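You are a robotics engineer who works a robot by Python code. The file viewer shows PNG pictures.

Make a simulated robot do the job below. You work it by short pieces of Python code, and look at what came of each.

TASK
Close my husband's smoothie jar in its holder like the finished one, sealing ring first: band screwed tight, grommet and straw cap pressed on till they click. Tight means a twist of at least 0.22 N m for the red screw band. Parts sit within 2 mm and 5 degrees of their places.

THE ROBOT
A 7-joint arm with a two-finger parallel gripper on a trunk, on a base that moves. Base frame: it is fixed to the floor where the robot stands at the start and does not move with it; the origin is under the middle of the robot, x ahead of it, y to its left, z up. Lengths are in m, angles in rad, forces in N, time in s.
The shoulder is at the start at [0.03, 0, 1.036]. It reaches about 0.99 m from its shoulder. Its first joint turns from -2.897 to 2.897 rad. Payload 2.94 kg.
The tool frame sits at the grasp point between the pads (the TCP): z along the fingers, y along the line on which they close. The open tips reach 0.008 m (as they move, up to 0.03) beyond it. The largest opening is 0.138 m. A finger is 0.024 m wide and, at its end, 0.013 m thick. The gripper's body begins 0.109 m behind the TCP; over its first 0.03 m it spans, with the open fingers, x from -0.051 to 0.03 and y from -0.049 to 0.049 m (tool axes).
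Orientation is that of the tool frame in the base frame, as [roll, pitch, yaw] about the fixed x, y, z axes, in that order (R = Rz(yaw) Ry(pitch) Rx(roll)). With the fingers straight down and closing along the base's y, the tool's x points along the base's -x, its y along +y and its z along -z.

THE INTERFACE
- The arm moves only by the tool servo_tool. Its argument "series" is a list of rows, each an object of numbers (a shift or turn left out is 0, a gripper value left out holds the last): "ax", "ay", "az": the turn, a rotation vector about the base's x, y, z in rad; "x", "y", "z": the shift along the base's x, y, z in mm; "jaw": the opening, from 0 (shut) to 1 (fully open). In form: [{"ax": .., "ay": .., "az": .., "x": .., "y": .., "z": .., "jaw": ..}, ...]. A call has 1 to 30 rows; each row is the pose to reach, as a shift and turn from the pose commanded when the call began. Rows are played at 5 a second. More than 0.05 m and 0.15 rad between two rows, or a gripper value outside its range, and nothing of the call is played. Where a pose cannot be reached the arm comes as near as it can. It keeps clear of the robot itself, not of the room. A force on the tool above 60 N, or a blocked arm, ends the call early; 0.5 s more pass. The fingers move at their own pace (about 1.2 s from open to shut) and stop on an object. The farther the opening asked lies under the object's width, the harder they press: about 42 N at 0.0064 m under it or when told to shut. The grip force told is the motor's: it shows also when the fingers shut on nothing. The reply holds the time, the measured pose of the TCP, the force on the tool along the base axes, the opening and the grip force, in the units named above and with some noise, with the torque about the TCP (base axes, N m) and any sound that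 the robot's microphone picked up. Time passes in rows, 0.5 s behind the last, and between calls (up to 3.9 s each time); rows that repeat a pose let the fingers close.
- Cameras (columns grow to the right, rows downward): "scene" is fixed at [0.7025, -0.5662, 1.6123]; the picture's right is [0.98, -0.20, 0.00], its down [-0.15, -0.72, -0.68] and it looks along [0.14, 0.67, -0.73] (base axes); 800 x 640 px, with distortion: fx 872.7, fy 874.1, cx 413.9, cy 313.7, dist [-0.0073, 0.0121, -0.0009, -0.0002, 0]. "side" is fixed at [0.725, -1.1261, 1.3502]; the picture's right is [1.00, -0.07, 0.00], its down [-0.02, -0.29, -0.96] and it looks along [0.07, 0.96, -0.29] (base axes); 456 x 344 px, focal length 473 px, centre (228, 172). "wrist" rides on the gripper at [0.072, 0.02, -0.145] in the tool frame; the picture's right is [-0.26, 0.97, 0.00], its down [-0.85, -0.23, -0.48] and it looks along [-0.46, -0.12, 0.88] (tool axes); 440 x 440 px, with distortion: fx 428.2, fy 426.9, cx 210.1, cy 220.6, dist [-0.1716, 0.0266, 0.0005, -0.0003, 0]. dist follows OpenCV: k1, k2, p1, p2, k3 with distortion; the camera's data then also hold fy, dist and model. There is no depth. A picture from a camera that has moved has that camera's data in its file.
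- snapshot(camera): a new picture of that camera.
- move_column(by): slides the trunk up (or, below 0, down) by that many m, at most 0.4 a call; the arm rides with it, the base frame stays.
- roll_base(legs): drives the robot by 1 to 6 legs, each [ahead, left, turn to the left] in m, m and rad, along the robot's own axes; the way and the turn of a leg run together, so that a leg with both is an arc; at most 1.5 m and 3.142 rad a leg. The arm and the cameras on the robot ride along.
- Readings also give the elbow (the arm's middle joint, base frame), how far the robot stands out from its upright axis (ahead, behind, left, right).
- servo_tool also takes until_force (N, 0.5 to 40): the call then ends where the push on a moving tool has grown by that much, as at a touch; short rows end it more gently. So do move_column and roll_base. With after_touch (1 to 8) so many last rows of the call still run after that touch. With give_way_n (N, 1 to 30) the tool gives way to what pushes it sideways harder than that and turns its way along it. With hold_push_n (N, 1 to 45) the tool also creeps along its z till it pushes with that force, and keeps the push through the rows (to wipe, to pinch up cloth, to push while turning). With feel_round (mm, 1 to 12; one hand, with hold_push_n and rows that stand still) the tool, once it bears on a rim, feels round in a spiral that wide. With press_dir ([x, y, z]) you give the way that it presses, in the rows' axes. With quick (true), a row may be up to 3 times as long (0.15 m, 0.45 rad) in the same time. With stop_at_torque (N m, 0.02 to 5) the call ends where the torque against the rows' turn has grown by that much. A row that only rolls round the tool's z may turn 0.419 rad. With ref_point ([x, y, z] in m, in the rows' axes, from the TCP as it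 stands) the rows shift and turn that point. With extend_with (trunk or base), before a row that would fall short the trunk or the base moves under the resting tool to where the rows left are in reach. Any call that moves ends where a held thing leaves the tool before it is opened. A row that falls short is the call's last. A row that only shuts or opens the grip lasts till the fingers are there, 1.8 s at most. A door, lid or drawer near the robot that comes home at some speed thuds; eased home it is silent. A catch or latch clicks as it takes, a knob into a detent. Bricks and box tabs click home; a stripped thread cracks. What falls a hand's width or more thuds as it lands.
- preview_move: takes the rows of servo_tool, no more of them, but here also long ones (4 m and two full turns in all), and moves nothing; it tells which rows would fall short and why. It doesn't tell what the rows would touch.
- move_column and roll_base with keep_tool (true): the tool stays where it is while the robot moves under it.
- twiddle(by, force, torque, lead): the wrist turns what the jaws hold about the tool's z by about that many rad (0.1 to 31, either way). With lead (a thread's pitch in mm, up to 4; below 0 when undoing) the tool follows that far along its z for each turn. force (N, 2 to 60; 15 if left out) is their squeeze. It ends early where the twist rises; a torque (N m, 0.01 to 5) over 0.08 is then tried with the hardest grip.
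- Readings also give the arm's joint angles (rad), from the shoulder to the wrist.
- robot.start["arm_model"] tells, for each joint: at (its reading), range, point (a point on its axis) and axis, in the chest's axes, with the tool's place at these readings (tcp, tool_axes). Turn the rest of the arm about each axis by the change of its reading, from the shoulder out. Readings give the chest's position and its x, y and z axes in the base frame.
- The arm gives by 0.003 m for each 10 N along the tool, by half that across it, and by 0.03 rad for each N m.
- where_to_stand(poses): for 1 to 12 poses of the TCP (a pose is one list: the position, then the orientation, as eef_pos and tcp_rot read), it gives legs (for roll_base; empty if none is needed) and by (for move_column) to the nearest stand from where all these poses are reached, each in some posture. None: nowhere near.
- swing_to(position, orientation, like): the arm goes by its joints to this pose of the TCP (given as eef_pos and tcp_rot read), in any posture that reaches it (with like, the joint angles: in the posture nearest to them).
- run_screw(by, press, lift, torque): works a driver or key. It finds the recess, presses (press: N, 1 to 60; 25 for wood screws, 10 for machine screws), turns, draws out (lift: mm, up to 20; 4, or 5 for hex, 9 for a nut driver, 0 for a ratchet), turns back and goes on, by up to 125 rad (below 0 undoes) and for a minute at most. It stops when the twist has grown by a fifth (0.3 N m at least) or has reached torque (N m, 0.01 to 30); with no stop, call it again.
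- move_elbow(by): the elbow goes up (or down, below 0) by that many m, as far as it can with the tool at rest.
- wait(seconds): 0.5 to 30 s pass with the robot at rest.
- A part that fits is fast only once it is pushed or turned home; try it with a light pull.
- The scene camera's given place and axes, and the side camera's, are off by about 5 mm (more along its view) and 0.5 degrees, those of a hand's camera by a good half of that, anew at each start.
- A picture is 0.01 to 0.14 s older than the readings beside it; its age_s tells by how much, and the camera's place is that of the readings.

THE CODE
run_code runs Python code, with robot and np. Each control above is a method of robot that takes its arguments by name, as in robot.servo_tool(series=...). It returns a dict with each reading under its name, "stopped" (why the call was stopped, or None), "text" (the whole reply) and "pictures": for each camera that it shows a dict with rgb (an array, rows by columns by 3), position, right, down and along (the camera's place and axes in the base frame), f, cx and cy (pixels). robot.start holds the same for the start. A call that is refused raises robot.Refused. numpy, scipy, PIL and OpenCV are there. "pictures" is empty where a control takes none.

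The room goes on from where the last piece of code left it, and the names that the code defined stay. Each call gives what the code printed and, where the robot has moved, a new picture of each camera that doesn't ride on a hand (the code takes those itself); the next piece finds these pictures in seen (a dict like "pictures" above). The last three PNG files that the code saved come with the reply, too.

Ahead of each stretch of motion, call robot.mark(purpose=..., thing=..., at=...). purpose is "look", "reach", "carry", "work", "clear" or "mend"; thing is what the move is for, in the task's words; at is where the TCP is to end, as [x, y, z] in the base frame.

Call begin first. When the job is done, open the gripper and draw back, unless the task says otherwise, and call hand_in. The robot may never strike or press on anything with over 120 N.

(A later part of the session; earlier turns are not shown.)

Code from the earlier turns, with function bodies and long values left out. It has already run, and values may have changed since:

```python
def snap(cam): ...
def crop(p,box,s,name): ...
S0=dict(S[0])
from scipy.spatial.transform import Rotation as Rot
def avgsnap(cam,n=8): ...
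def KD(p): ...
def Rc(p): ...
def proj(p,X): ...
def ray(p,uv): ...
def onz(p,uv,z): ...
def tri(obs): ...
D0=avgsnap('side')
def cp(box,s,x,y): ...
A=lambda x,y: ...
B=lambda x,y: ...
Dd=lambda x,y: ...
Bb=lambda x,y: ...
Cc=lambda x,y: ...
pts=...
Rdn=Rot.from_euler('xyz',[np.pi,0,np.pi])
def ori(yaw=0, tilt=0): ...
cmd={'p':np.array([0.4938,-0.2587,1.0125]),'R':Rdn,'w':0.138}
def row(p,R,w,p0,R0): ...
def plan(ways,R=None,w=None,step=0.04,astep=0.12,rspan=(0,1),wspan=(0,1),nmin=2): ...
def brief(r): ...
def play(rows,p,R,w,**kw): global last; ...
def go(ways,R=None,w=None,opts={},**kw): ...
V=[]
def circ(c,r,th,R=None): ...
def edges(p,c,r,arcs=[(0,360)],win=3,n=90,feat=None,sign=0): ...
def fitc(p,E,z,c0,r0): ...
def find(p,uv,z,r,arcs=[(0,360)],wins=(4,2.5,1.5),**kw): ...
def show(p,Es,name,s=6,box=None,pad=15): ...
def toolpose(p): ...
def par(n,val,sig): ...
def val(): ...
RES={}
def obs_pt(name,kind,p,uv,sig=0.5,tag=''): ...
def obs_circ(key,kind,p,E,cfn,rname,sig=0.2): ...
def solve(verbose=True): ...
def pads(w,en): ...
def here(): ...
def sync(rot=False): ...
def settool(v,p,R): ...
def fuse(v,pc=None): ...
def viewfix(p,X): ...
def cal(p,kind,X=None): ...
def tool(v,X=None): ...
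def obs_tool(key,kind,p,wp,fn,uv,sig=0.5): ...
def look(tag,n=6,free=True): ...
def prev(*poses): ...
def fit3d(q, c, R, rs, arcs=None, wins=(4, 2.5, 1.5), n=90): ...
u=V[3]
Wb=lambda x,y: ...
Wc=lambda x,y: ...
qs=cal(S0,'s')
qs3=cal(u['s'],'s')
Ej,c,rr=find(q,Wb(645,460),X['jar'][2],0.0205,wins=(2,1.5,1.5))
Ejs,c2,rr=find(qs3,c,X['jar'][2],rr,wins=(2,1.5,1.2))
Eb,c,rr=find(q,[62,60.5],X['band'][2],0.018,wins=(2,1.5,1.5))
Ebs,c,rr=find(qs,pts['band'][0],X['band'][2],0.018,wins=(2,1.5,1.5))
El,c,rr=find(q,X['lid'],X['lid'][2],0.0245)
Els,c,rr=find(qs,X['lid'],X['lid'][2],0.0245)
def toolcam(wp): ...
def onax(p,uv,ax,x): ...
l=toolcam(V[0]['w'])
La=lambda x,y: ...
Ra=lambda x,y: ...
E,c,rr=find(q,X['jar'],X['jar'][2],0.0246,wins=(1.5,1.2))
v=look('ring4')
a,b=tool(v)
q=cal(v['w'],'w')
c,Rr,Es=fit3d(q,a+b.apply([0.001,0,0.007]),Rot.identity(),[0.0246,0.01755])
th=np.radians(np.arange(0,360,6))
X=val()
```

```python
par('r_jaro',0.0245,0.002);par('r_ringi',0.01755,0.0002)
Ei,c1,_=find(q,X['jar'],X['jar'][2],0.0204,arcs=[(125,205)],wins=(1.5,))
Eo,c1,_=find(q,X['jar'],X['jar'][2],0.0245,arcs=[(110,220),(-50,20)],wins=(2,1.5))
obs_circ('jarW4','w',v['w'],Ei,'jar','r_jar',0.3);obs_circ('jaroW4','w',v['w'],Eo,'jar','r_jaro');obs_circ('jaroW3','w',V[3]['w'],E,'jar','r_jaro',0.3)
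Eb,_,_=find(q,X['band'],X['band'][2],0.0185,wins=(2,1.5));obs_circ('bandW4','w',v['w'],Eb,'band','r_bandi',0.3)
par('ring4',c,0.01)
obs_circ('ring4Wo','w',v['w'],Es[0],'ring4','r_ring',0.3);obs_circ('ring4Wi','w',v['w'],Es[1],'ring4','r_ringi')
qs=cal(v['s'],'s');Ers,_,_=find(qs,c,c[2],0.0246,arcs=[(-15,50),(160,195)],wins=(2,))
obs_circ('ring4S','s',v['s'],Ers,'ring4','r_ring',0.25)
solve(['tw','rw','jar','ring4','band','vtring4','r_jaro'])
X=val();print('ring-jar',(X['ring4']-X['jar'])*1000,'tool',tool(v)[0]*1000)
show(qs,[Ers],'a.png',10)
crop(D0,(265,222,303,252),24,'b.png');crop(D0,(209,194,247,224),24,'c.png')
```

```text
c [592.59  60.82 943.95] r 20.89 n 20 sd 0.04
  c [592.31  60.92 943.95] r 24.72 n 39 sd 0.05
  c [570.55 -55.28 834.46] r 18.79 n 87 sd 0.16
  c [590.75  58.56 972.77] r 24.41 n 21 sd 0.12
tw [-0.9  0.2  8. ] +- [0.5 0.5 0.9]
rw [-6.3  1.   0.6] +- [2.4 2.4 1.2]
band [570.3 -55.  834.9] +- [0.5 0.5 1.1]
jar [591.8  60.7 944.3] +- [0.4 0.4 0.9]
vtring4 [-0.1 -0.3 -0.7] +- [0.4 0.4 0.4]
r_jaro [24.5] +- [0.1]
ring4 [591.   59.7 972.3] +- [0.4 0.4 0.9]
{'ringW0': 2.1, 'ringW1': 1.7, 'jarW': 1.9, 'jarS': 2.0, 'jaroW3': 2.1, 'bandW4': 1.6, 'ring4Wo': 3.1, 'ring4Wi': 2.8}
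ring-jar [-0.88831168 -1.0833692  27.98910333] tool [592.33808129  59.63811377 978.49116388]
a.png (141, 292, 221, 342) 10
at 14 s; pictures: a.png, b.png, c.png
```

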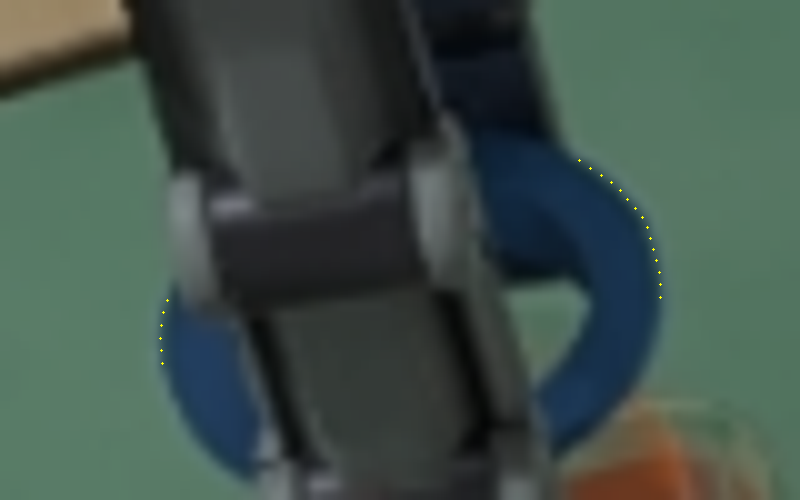

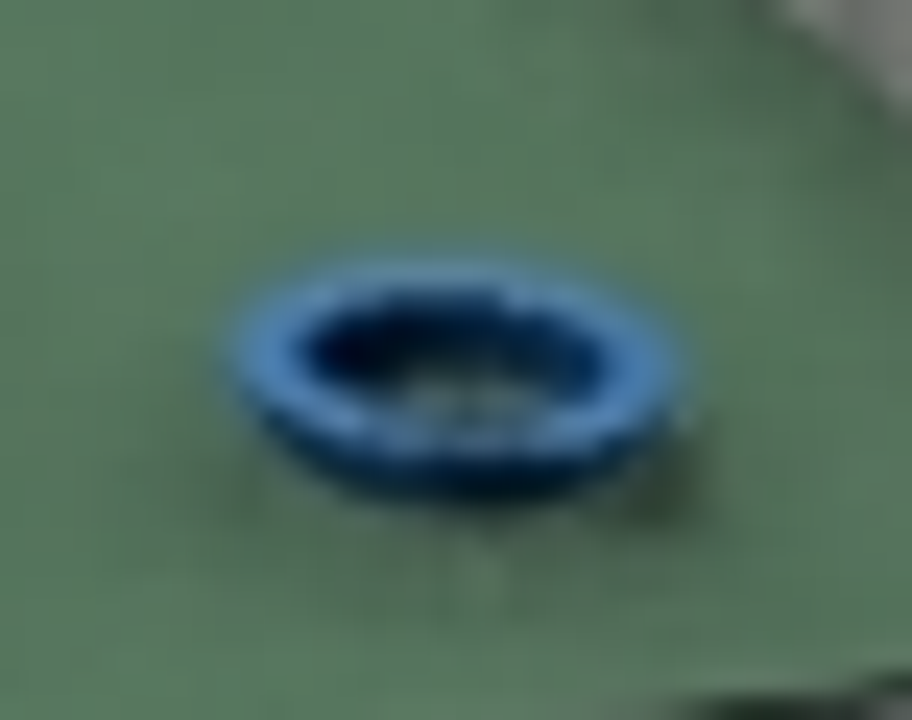

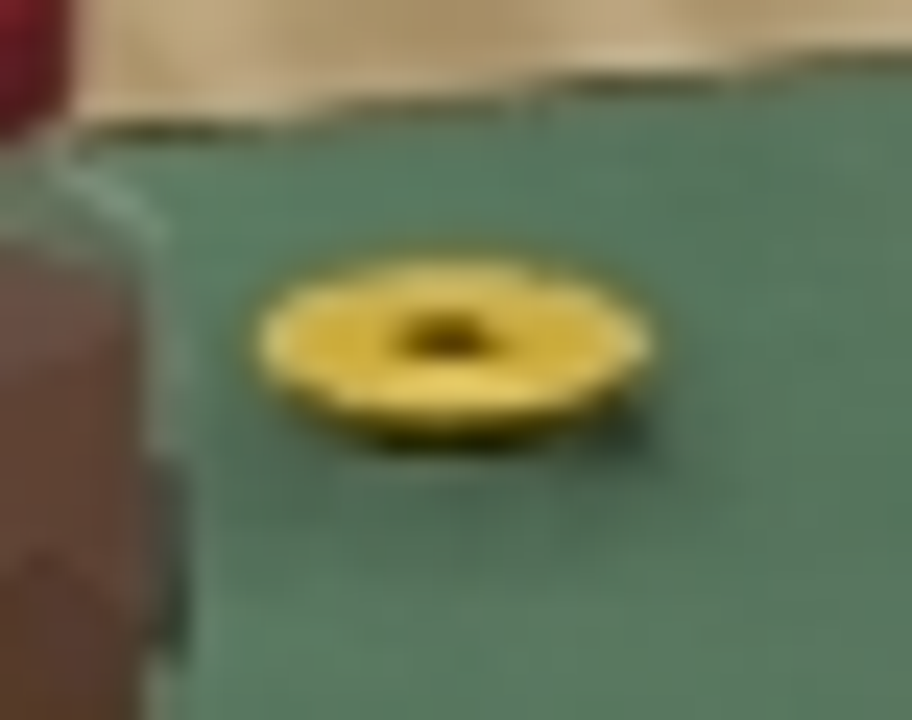

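```python
for k in('ring4Wo','ring4Wi','ring4S'):RES.pop(k)
def seq(steps,**kw):
    # steps: (shift in mm from the present command, opening or None[, rotation])
    rows=[row(cmd['p']+np.array(s[0])/1000,s[2] if len(s)>2 else cmd['R'],s[1],cmd['p'],cmd['R']) for s in steps]
    ws=[s[1] for s in steps if s[1] is not None]
    return play(rows,cmd['p']+np.array(steps[-1][0])/1000,steps[-1][2] if len(steps[-1])>2 else cmd['R'],ws[-1] if ws else None,**kw)
robot.mark(purpose='carry',thing='sealing ring',at=[0.5932,0.0607,0.974])
d=[0.9,1.05,-4.4]
r=seq([([0.8,0.9,-2.8],None),(d,None),(d,None),(d,0.0495)])
v=look('ring5')
crop(v['s'],(140,270,260,400),8,'b.png')
```

```text
time: 14.8 | eef_pos: [0.5935, 0.0612, 0.9742] | tcp_rot: [3.139, -0.001, 3.141] | force: [0.5, -0.9, 0.9] | mean force: [-0.17, -0.94, 1.25] | moment: [-0.1, 0.03, -0.01] | width: 0.0496 | grasp_force: 0.6 | joint angles: [-0.291, 0.01, -0.016, 2.096, 0.002, 1.037, 0.276] | joints allow a turn about the tool's z of: [2.618, -3.142] | chest position: [0.2218, -0.0343, 1.0369] | stops so far: 1
  err mm [-0.2 -0.7  0.6] rot [ 0.0026  0.001  -0.0006]
  cam-tool [594.9  62.5 975.4] fused [594.   61.8 974.4] rot err [ 1.4  0.6 -1.5]
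at 15 s; pictures: scene, side, c.png, b.png
```

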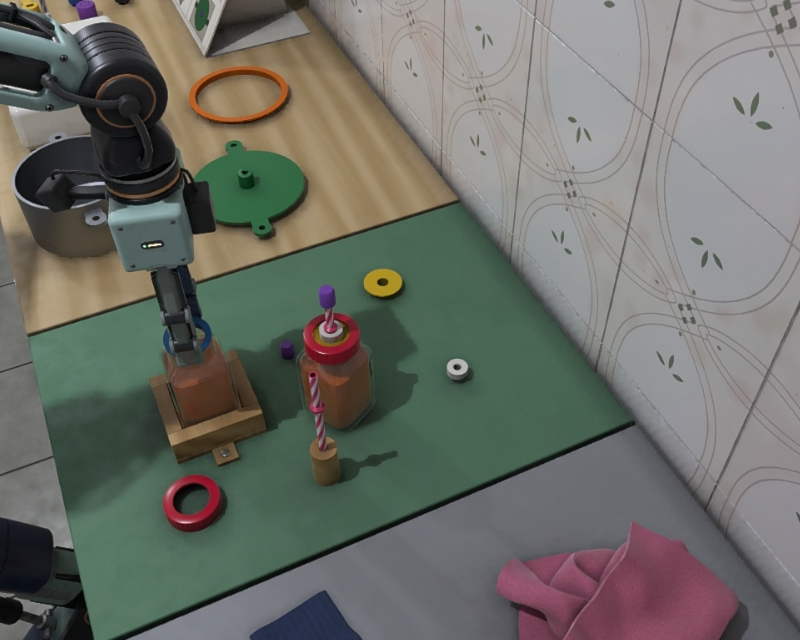

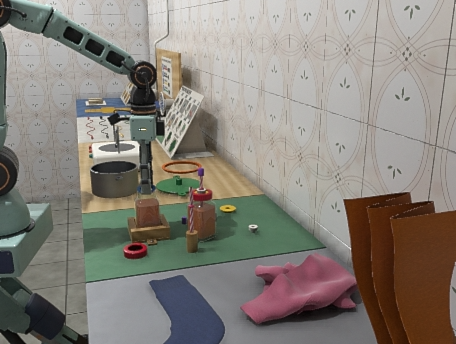

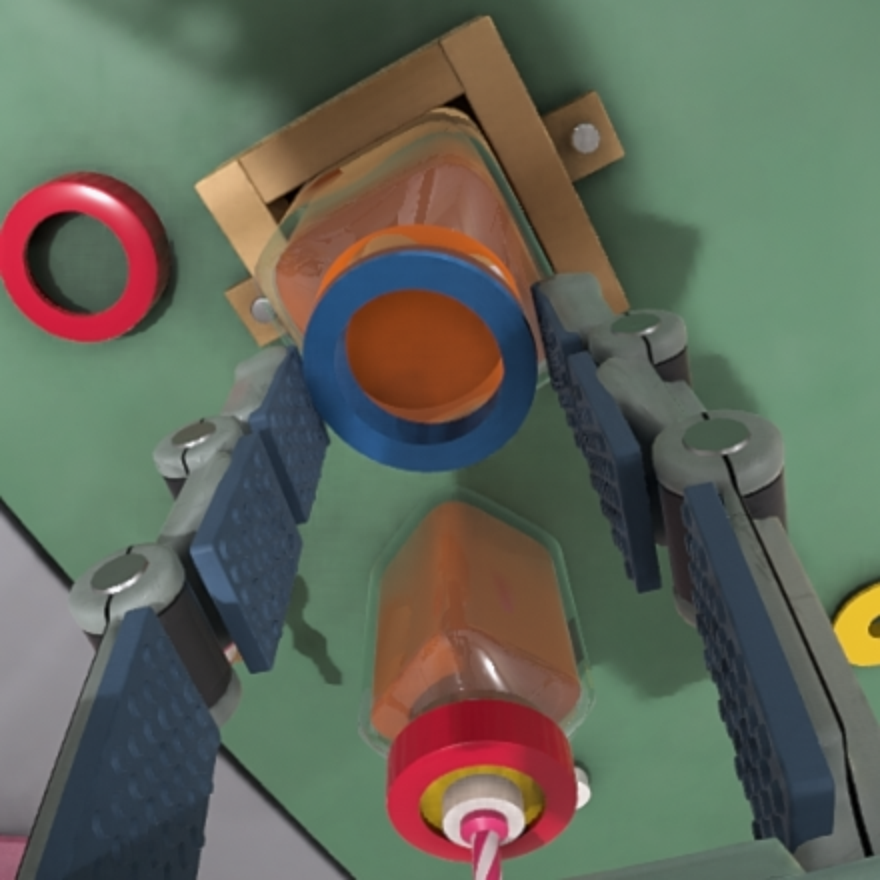

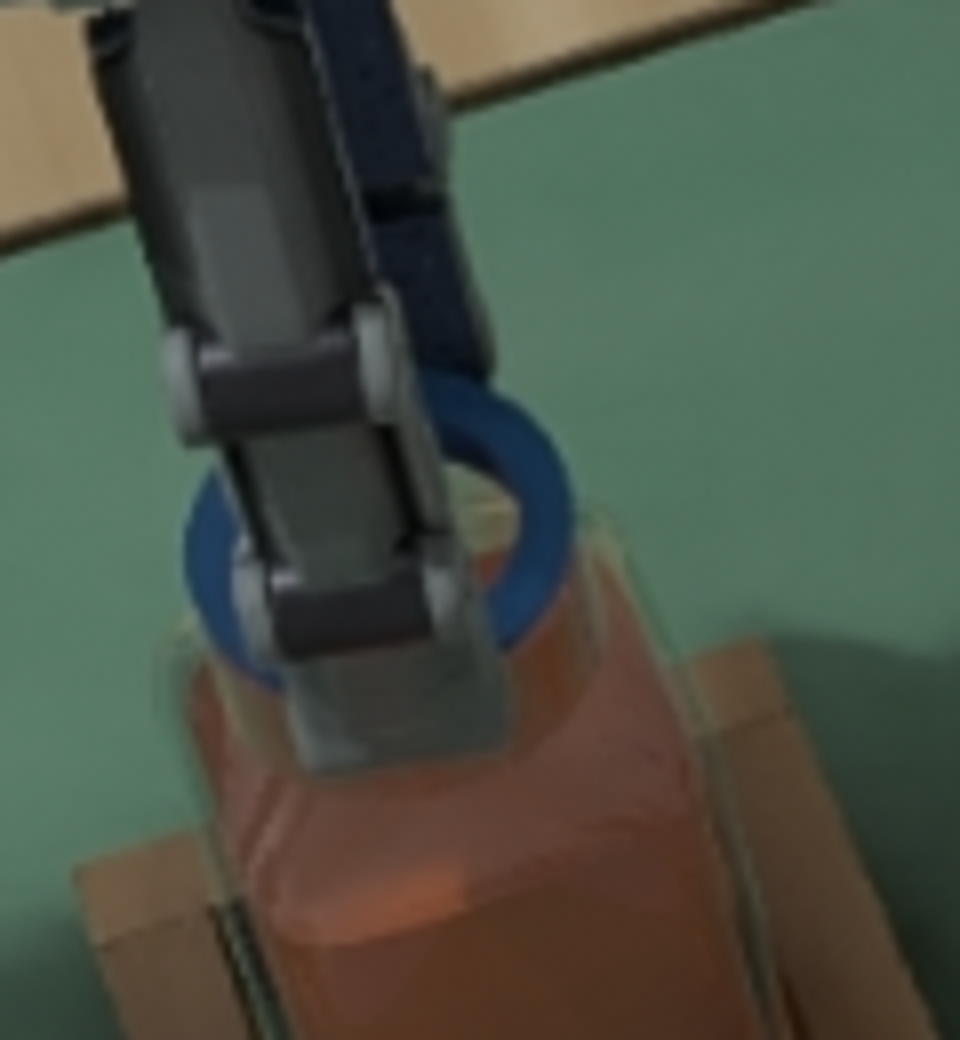

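```python
def anchor(v):
    X=val();q=cal(v['w'],'w');Eb,_,_=find(q,X['band'],X['band'][2],0.0185,wins=(3,2,1.5));obs_circ('bandW'+v['tag'],'w',v['w'],Eb,'band','r_bandi',0.3);solve(['vt'+v['tag']]);print('tool',tool(v)[0]*1000)
anchor(v)
q=cal(v['w'],'w');X=val()
c,Rr,Es=fit3d(q,onz(q,[211,181],0.951)[0],Rot.from_rotvec([0.15,0,0]),[0.0246,0.01755],wins=(4,3,2,1.5))
show(q,Es+[proj(q,circ(X['jar'],0.0204,th)),proj(q,circ(X['jar'],0.0245,th))],'a.png',7)
qs=cal(v['s'],'s');show(qs,[proj(qs,circ(c,0.0246,th,Rr)),proj(qs,circ(X['jar'],0.0245,th))],'b.png',10)
crop(v['d'],(125,170,170,215),20,'c.png')
```

```text
c [570.62 -55.08 834.95] r 18.69 n 78 sd 0.14
vtring5 [-0.2  0.  -0.1] +- [0.4 0.4 0.5]
{'ringW0': 2.0, 'ringW1': 1.6, 'jarW': 1.9, 'jarS': 1.7, 'jaroW3': 2.1}
tool [593.85777728  61.85646171 974.27644322]
  c [592.3  60.5 949.7] tilt deg [ 8.6 -0.7  0.1] sd 0.12
a.png (135, 107, 283, 250) 7
b.png (147, 301, 227, 373) 10
at 15 s; pictures: a.png, b.png, c.png
```

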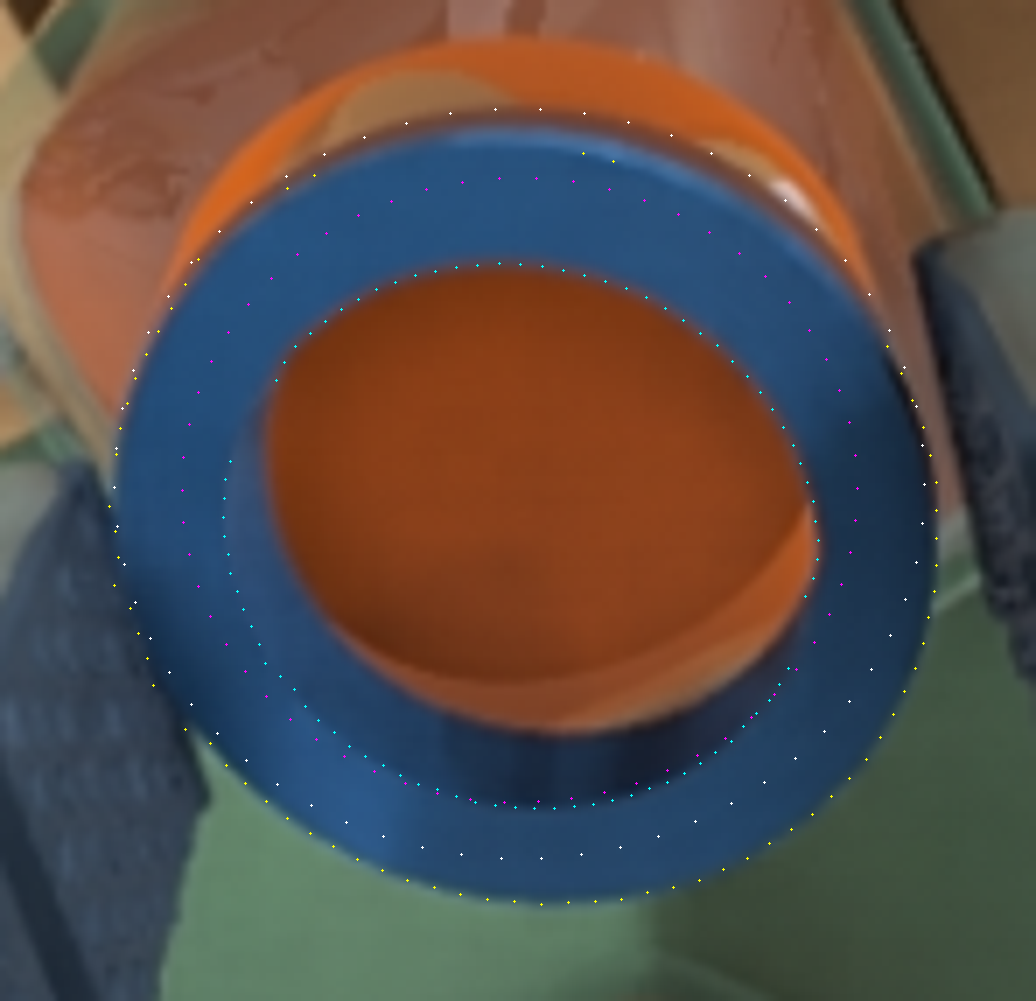

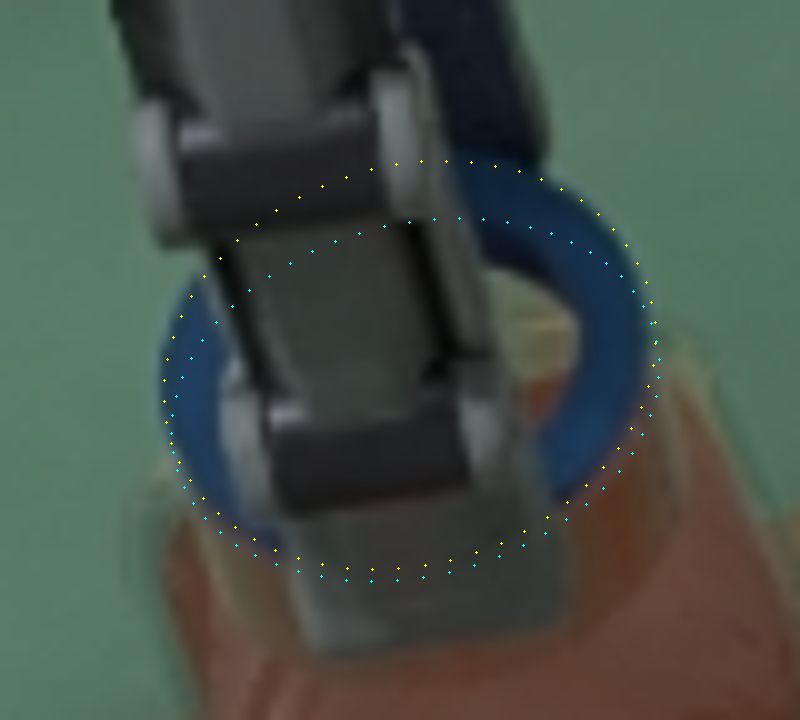

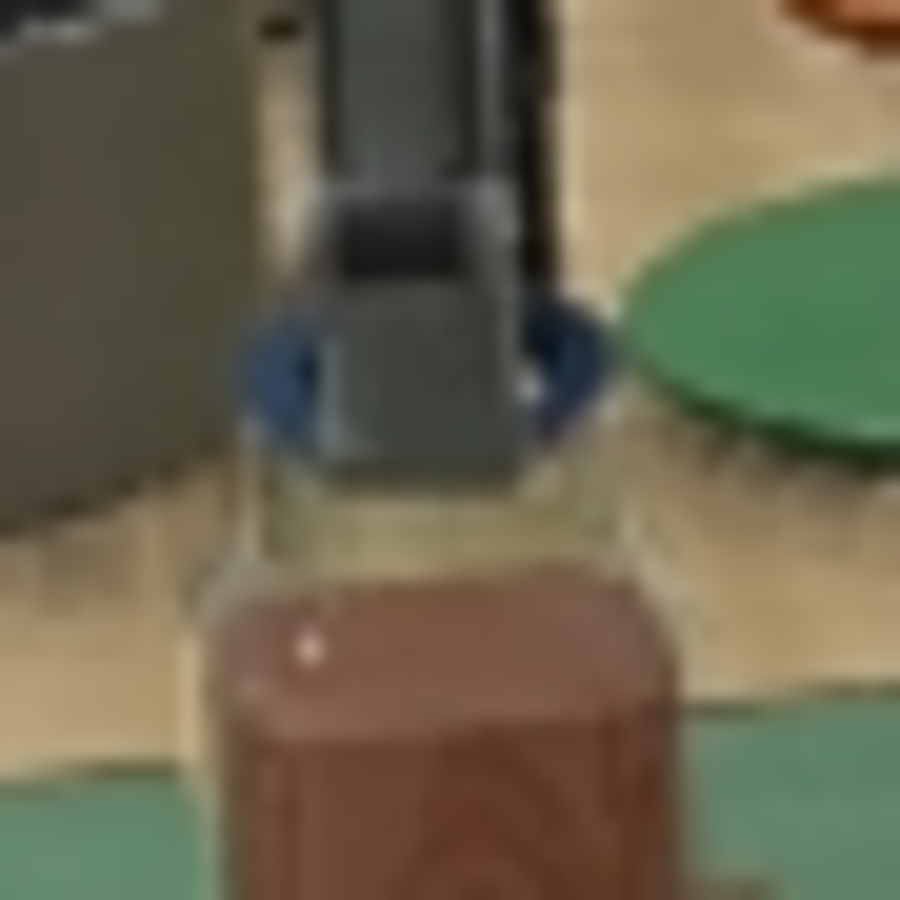

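```python
robot.mark(purpose='mend',thing='sealing ring',at=[0.592,0.0567,0.9776])
r=seq([([0,0,0.3],0.054),([-0.5,-0.5,2],None),([-1.2,-2,4],None),([-1.7,-3.5,4],None),([-1.7,-4.5,4],None),([-1.7,-5.2,4],None)])
v=look('ring6');anchor(v)
q=cal(v['w'],'w');X=val()
c,Rr,Es=fit3d(q,X['jar']+[0,0,0.003],Rot.identity(),[0.0246,0.01755],wins=(4,3,2,1.5))
show(q,Es,'a.png',6)
```

```text
time: 16.4 | eef_pos: [0.592, 0.0566, 0.9776] | tcp_rot: [3.139, -0.001, 3.141] | force: [-0.3, -0.3, -0.6] | moment: [0.0, -0.03, -0.01] | width: 0.0535 | grasp_force: 0.0 | joint angles: [-0.283, -0.002, -0.023, 2.1, 0.002, 1.045, 0.262] | joints allow a turn about the tool's z of: [2.618, -3.142] | chest position: [0.2218, -0.0343, 1.0369] | stops so far: 1
  err mm [ 0.  -0.1  0. ] rot [ 0.0026  0.001  -0.0006]
  cam-tool [591.9  56.3 978.2] fused [592.   56.5 977.8] rot err [ 1.8  1.7 -2.1]
  c [569.54 -54.79 834.86] r 18.7 n 80 sd 0.11
vtring6 [ 0.4 -0.1  0. ] +- [0.4 0.4 0.5]
{'ringW0': 2.0, 'ringW1': 1.6, 'jarW': 1.9, 'jarS': 1.7, 'jaroW3': 2.1}
tool [592.35345786  56.4372658  977.83351703]
  c [592.3  61.1 946. ] tilt deg [-0.1  0.4  0. ] sd 0.08
a.png (150, 111, 295, 243) 6
at 16 s; pictures: scene, side, c.png, a.png
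```

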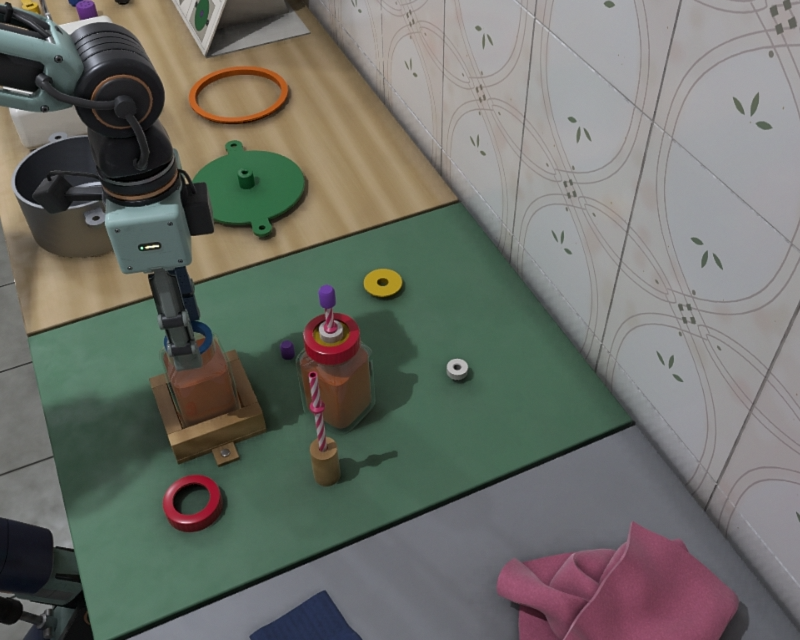

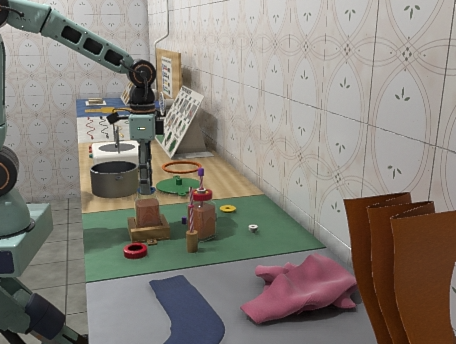

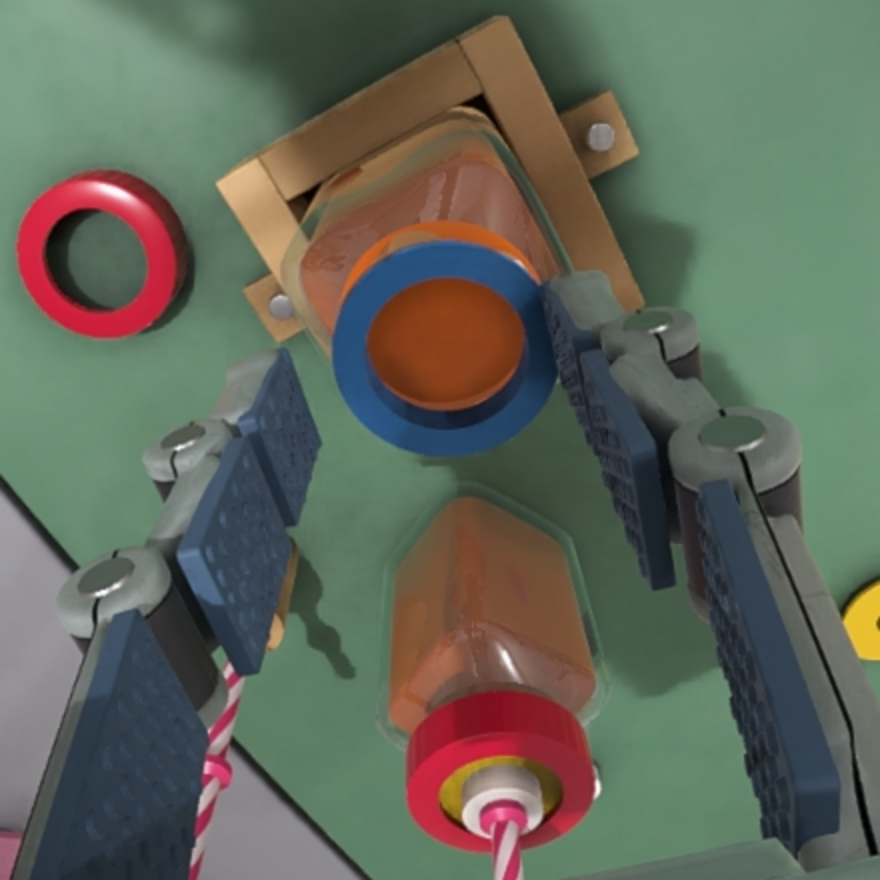

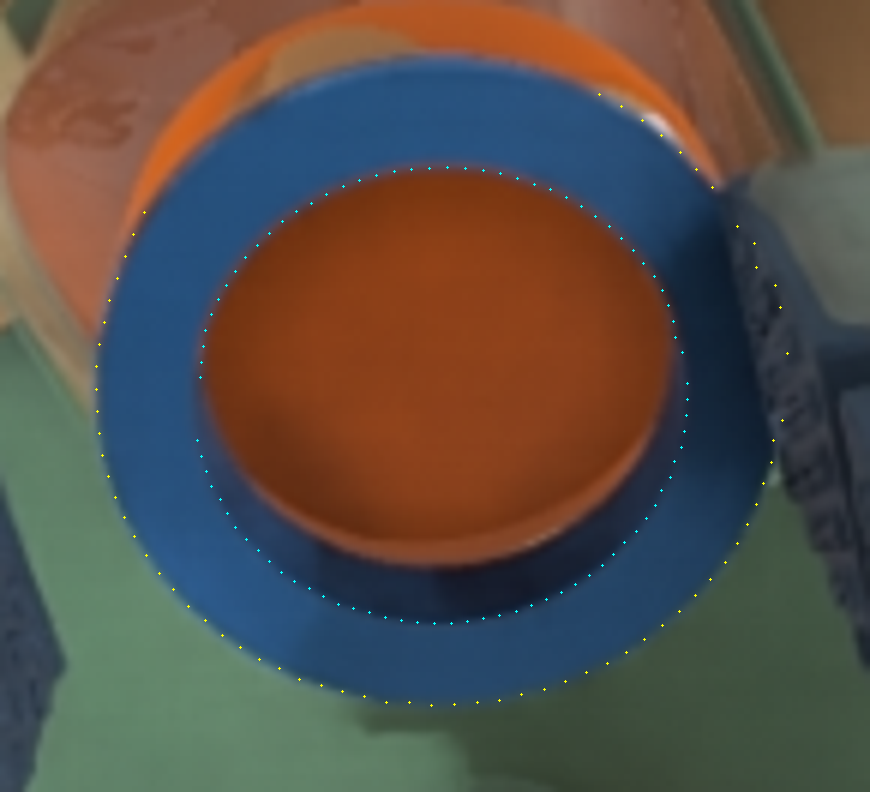

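```python
RING=c.copy()
robot.mark(purpose='reach',thing='yellow lid',at=[0.817,0.2174,0.866])
r=go([[0.602,0.068,1.005],[0.68,0.17,1.005],[0.79,0.213,0.95],[0.817,0.2174,0.866]],Rdn,0.060,step=0.04)
v=look('lid0')
q=cal(v['w'],'w');X=val()
E,c,rr=find(q,X['lid'],X['lid'][2],0.0246);E2,c2,r2=find(q,c,c[2],0.007,wins=(3,1.5))
show(q,[E,E2],'a.png',6);crop(v['s'],(140,300,260,400),8,'b.png')
qs=cal(v['s'],'s');find(qs,RING,RING[2],0.0246,wins=(2,1.5));find(qs,RING,RING[2],0.0175,wins=(1.5,1.5));
```

```text
time: 19.2 | eef_pos: [0.8182, 0.2156, 0.8672] | tcp_rot: [-3.141, 0.003, 3.139] | force: [-0.1, -0.1, -0.3] | moment: [0.02, 0.02, 0.0] | width: 0.0597 | grasp_force: 0.1 | joint angles: [-0.387, 0.826, 0.052, 1.182, -0.044, 1.133, 0.443] | joints allow a turn about the tool's z of: [2.967, -3.84] | chest position: [0.2219, -0.0342, 1.0369] | stops so far: 1
  err mm [ 1.2 -1.8  1.2] rot [-0.0006 -0.003  -0.0026]
  cam-tool [818.6 214.7 867.6] fused [817.9 215.9 866.9] rot err [-0.4 -2.1 -3. ]
  c [817.01 218.2  828.26] r 24.66 n 89 sd 0.13
  c [817.17 218.18 828.26] r 7.43 n 89 sd 0.07
a.png (146, 100, 287, 235) 6
  c [591.5   62.17 946.02] r 24.37 n 84 sd 0.16
  c [591.56  62.39 946.02] r 17.3 n 81 sd 0.09
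at 19 s; pictures: scene, side, c.png, a.png, b.png
```

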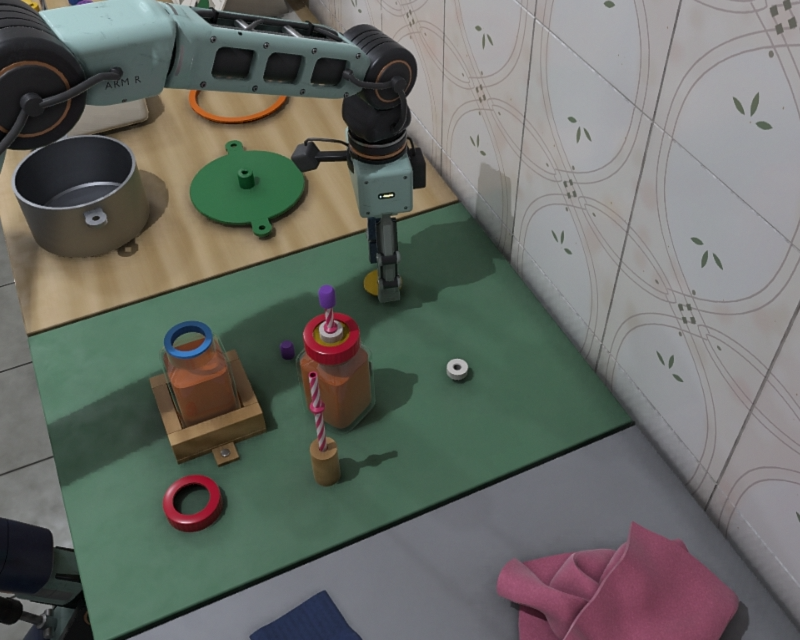

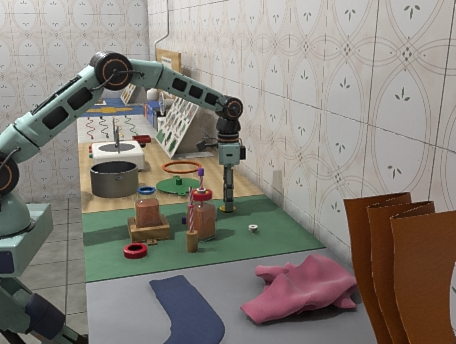

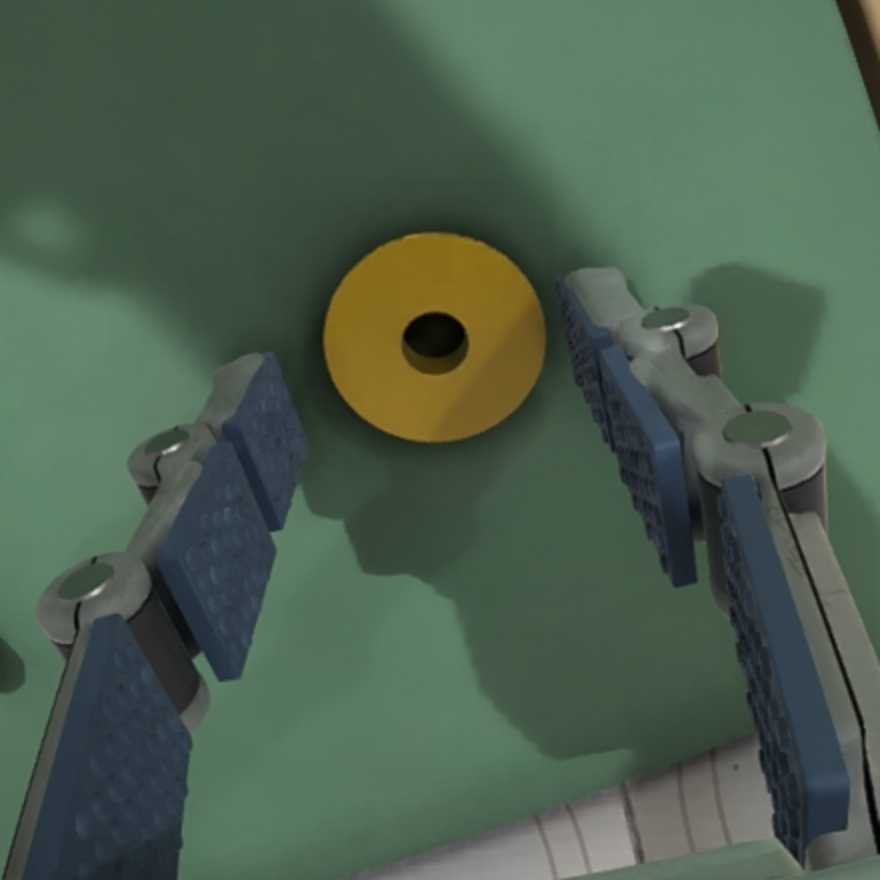

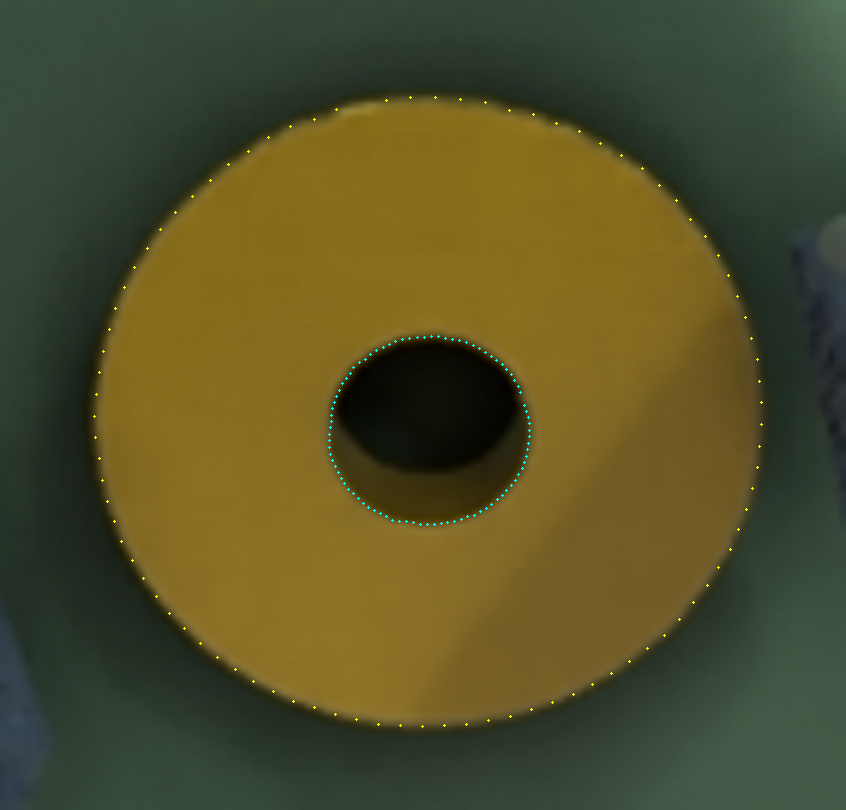

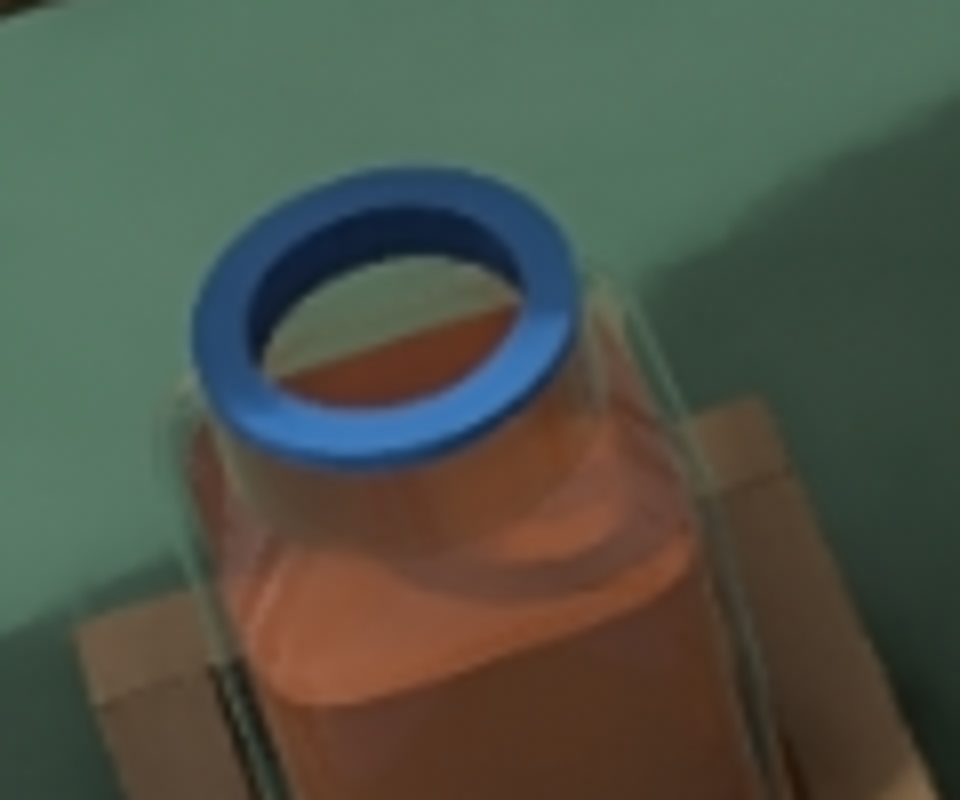

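```python
obs_circ('lidW0','w',v['w'],E,'lid','r_lid',0.3)
robot.mark(purpose='reach',thing='yellow lid',at=[0.8171,0.2182,0.8526])
d=(np.array([0.8171,0.2182,0.8526])-cmd['p'])*1000
r=seq([(d*[1,1,0.45],0.058),(d*[1,1,0.85],0.056),(d,0.053),(d,0.051),(d,0.0473)])
v=look('lid1')
q=cal(v['w'],'w');a,b=tool(v)
c,Rr,Es=fit3d(q,c,Rot.identity(),[0.0246,0.00745]);print(b.inv().apply(c-a)*1000)
```

```text
time: 20.7 | eef_pos: [0.8184, 0.2165, 0.8532] | tcp_rot: [3.14, 0.004, 3.139] | force: [0.2, -0.1, -0.1] | mean force: [-0.35, -0.15, 0.0] | moment: [-0.04, 0.0, 0.02] | width: 0.0479 | grasp_force: 2.9 | joint angles: [-0.389, 0.84, 0.052, 1.196, -0.044, 1.105, 0.445] | joints allow a turn about the tool's z of: [2.967, -3.84] | chest position: [0.2218, -0.0342, 1.0369] | stops so far: 1
  err mm [ 1.3 -1.7  0.6] rot [ 0.0016 -0.004  -0.0026]
  cam-tool [819.1 217.2 854.3] fused [818.2 217.3 853.4] rot err [ 1.1 -3.4 -3.5]
  c [818.3 217.2 827.1] tilt deg [ 0. -0. -0.] sd 0.07
[-2.32384914e-02 -1.33688242e-01  2.62497450e+01]
at 21 s; pictures: scene, side, c.png
```

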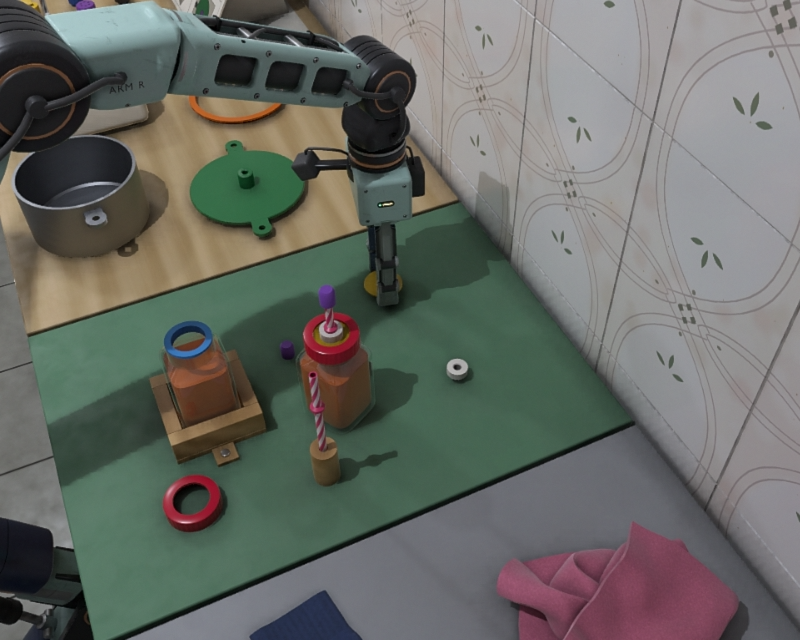

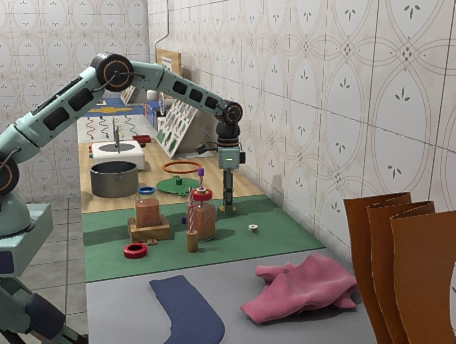

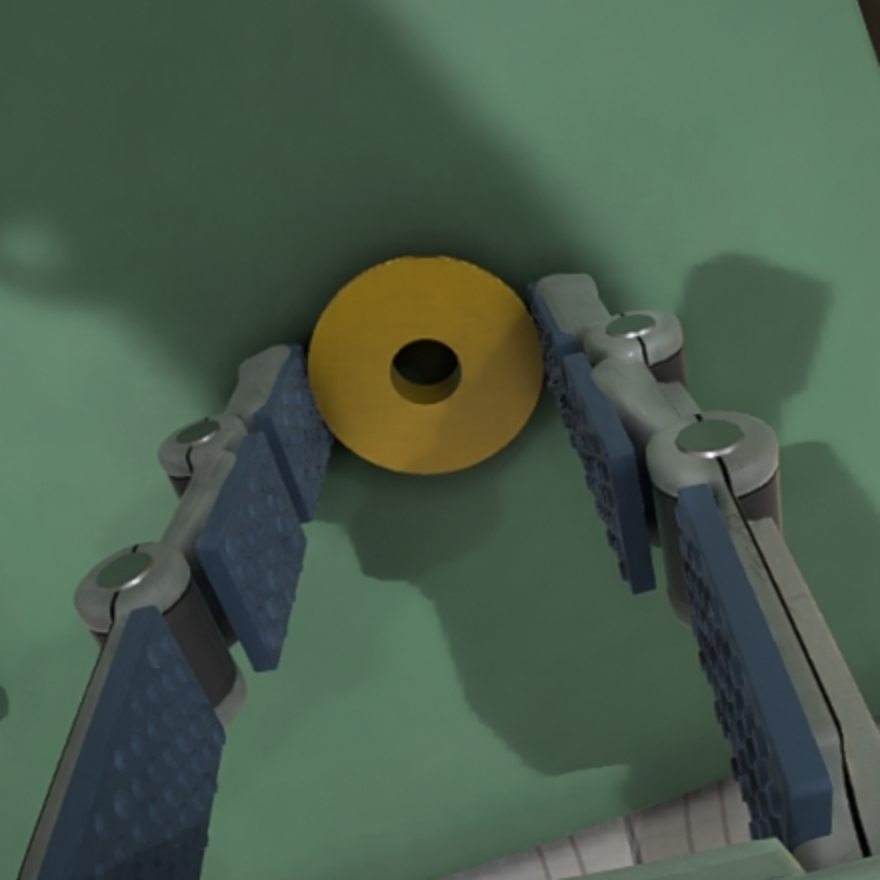

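```python
robot.mark(purpose='carry',thing='yellow lid',at=[0.592,0.0612,0.995])
r=seq([([0,0,3],None),([0,0,10],None),([-0.5,0,22],None)])
v=look('lid2',3)
q=cal(v['w'],'w');a,b=tool(v)
c,Rr,Es=fit3d(q,a+b.apply([0,0,0.026]),Rot.identity(),[0.0246,0.00745]);lt=b.inv().apply(c-a);print(lt*1000)
if r['grasp_force']>1.5 and 0.02<lt[2]<0.027 and Rr.magnitude()<0.06:
    r=go([[0.79,0.213,0.95],[0.68,0.17,1.012],[0.612,0.085,1.012],[0.592,0.0612,0.995]],step=0.035)
    v=look('lid3');anchor(v)
    q=cal(v['w'],'w');a,b=tool(v)
    c,Rr,Es=fit3d(q,a+b.apply(lt),Rot.identity(),[0.0246,0.00745]);lt=b.inv().apply(c-a);print(lt*1000)
    show(q,Es+[proj(q,circ(RING,0.0246,th)),proj(q,circ(RING,0.01755,th))],'a.png',6);crop(v['s'],(140,270,260,400),8,'b.png')
```

```text
time: 21.8 | eef_pos: [0.8174, 0.2176, 0.8771] | tcp_rot: [3.14, 0.004, 3.139] | force: [0.1, 0.5, -0.1] | moment: [-0.03, 0.01, -0.01] | width: 0.0479 | grasp_force: 2.4 | joint angles: [-0.391, 0.815, 0.052, 1.171, -0.042, 1.152, 0.447] | joints allow a turn about the tool's z of: [2.967, -3.84] | chest position: [0.2219, -0.0342, 1.0369] | stops so far: 1
  err mm [ 0.8 -0.6  2.5] rot [ 0.0016 -0.004  -0.0026]
  cam-tool [817.5 218.4 877.6] fused [817.2 218.1 876.4] rot err [ 1.6 -3.9 -3. ]
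  c [817.2 218.  850.3] tilt deg [ 0.1 -0.3  0. ] sd 0.07
[ 0.04662576 -0.10292082 26.17902388]
time: 24.9 | eef_pos: [0.5926, 0.0615, 0.9967] | tcp_rot: [3.14, 0.004, 3.139] | force: [-0.4, 0.2, -0.2] | moment: [-0.01, 0.01, 0.01] | width: 0.0479 | grasp_force: 2.3 | joint angles: [-0.278, -0.023, -0.002, 2.065, 0.002, 1.096, 0.276] | joints allow a turn about the tool's z of: [2.618, -3.142] | chest position: [0.2219, -0.0342, 1.0369] | stops so far: 1
  err mm [0.6 0.3 1.7] rot [ 0.0016 -0.004  -0.0026]
  cam-tool [593.5  61.3 995.9] fused [592.7  61.3 995.9] rot err [ 2.2 -3.5 -3.6]
  c [570.19 -54.84 834.77] r 18.61 n 84 sd 0.11
vtlid3 [-0.1 -0.   0.1] +- [0.3 0.4 0.5]
{'ringW0': 2.0, 'jarW': 1.9, 'jarS': 1.7, 'jaroW3': 2.1, 'lidW0': 1.9}
tool [592.57088591  61.30812083 995.90783113]
  c [592.7  61.2 969.6] tilt deg [ 0.4 -0.2  0. ] sd 0.1
[ 1.56299738e-03 -1.16494961e-01  2.63517900e+01]
a.png (138, 98, 287, 251) 6
at 25 s; pictures: scene, side, c.png, a.png, b.png
```

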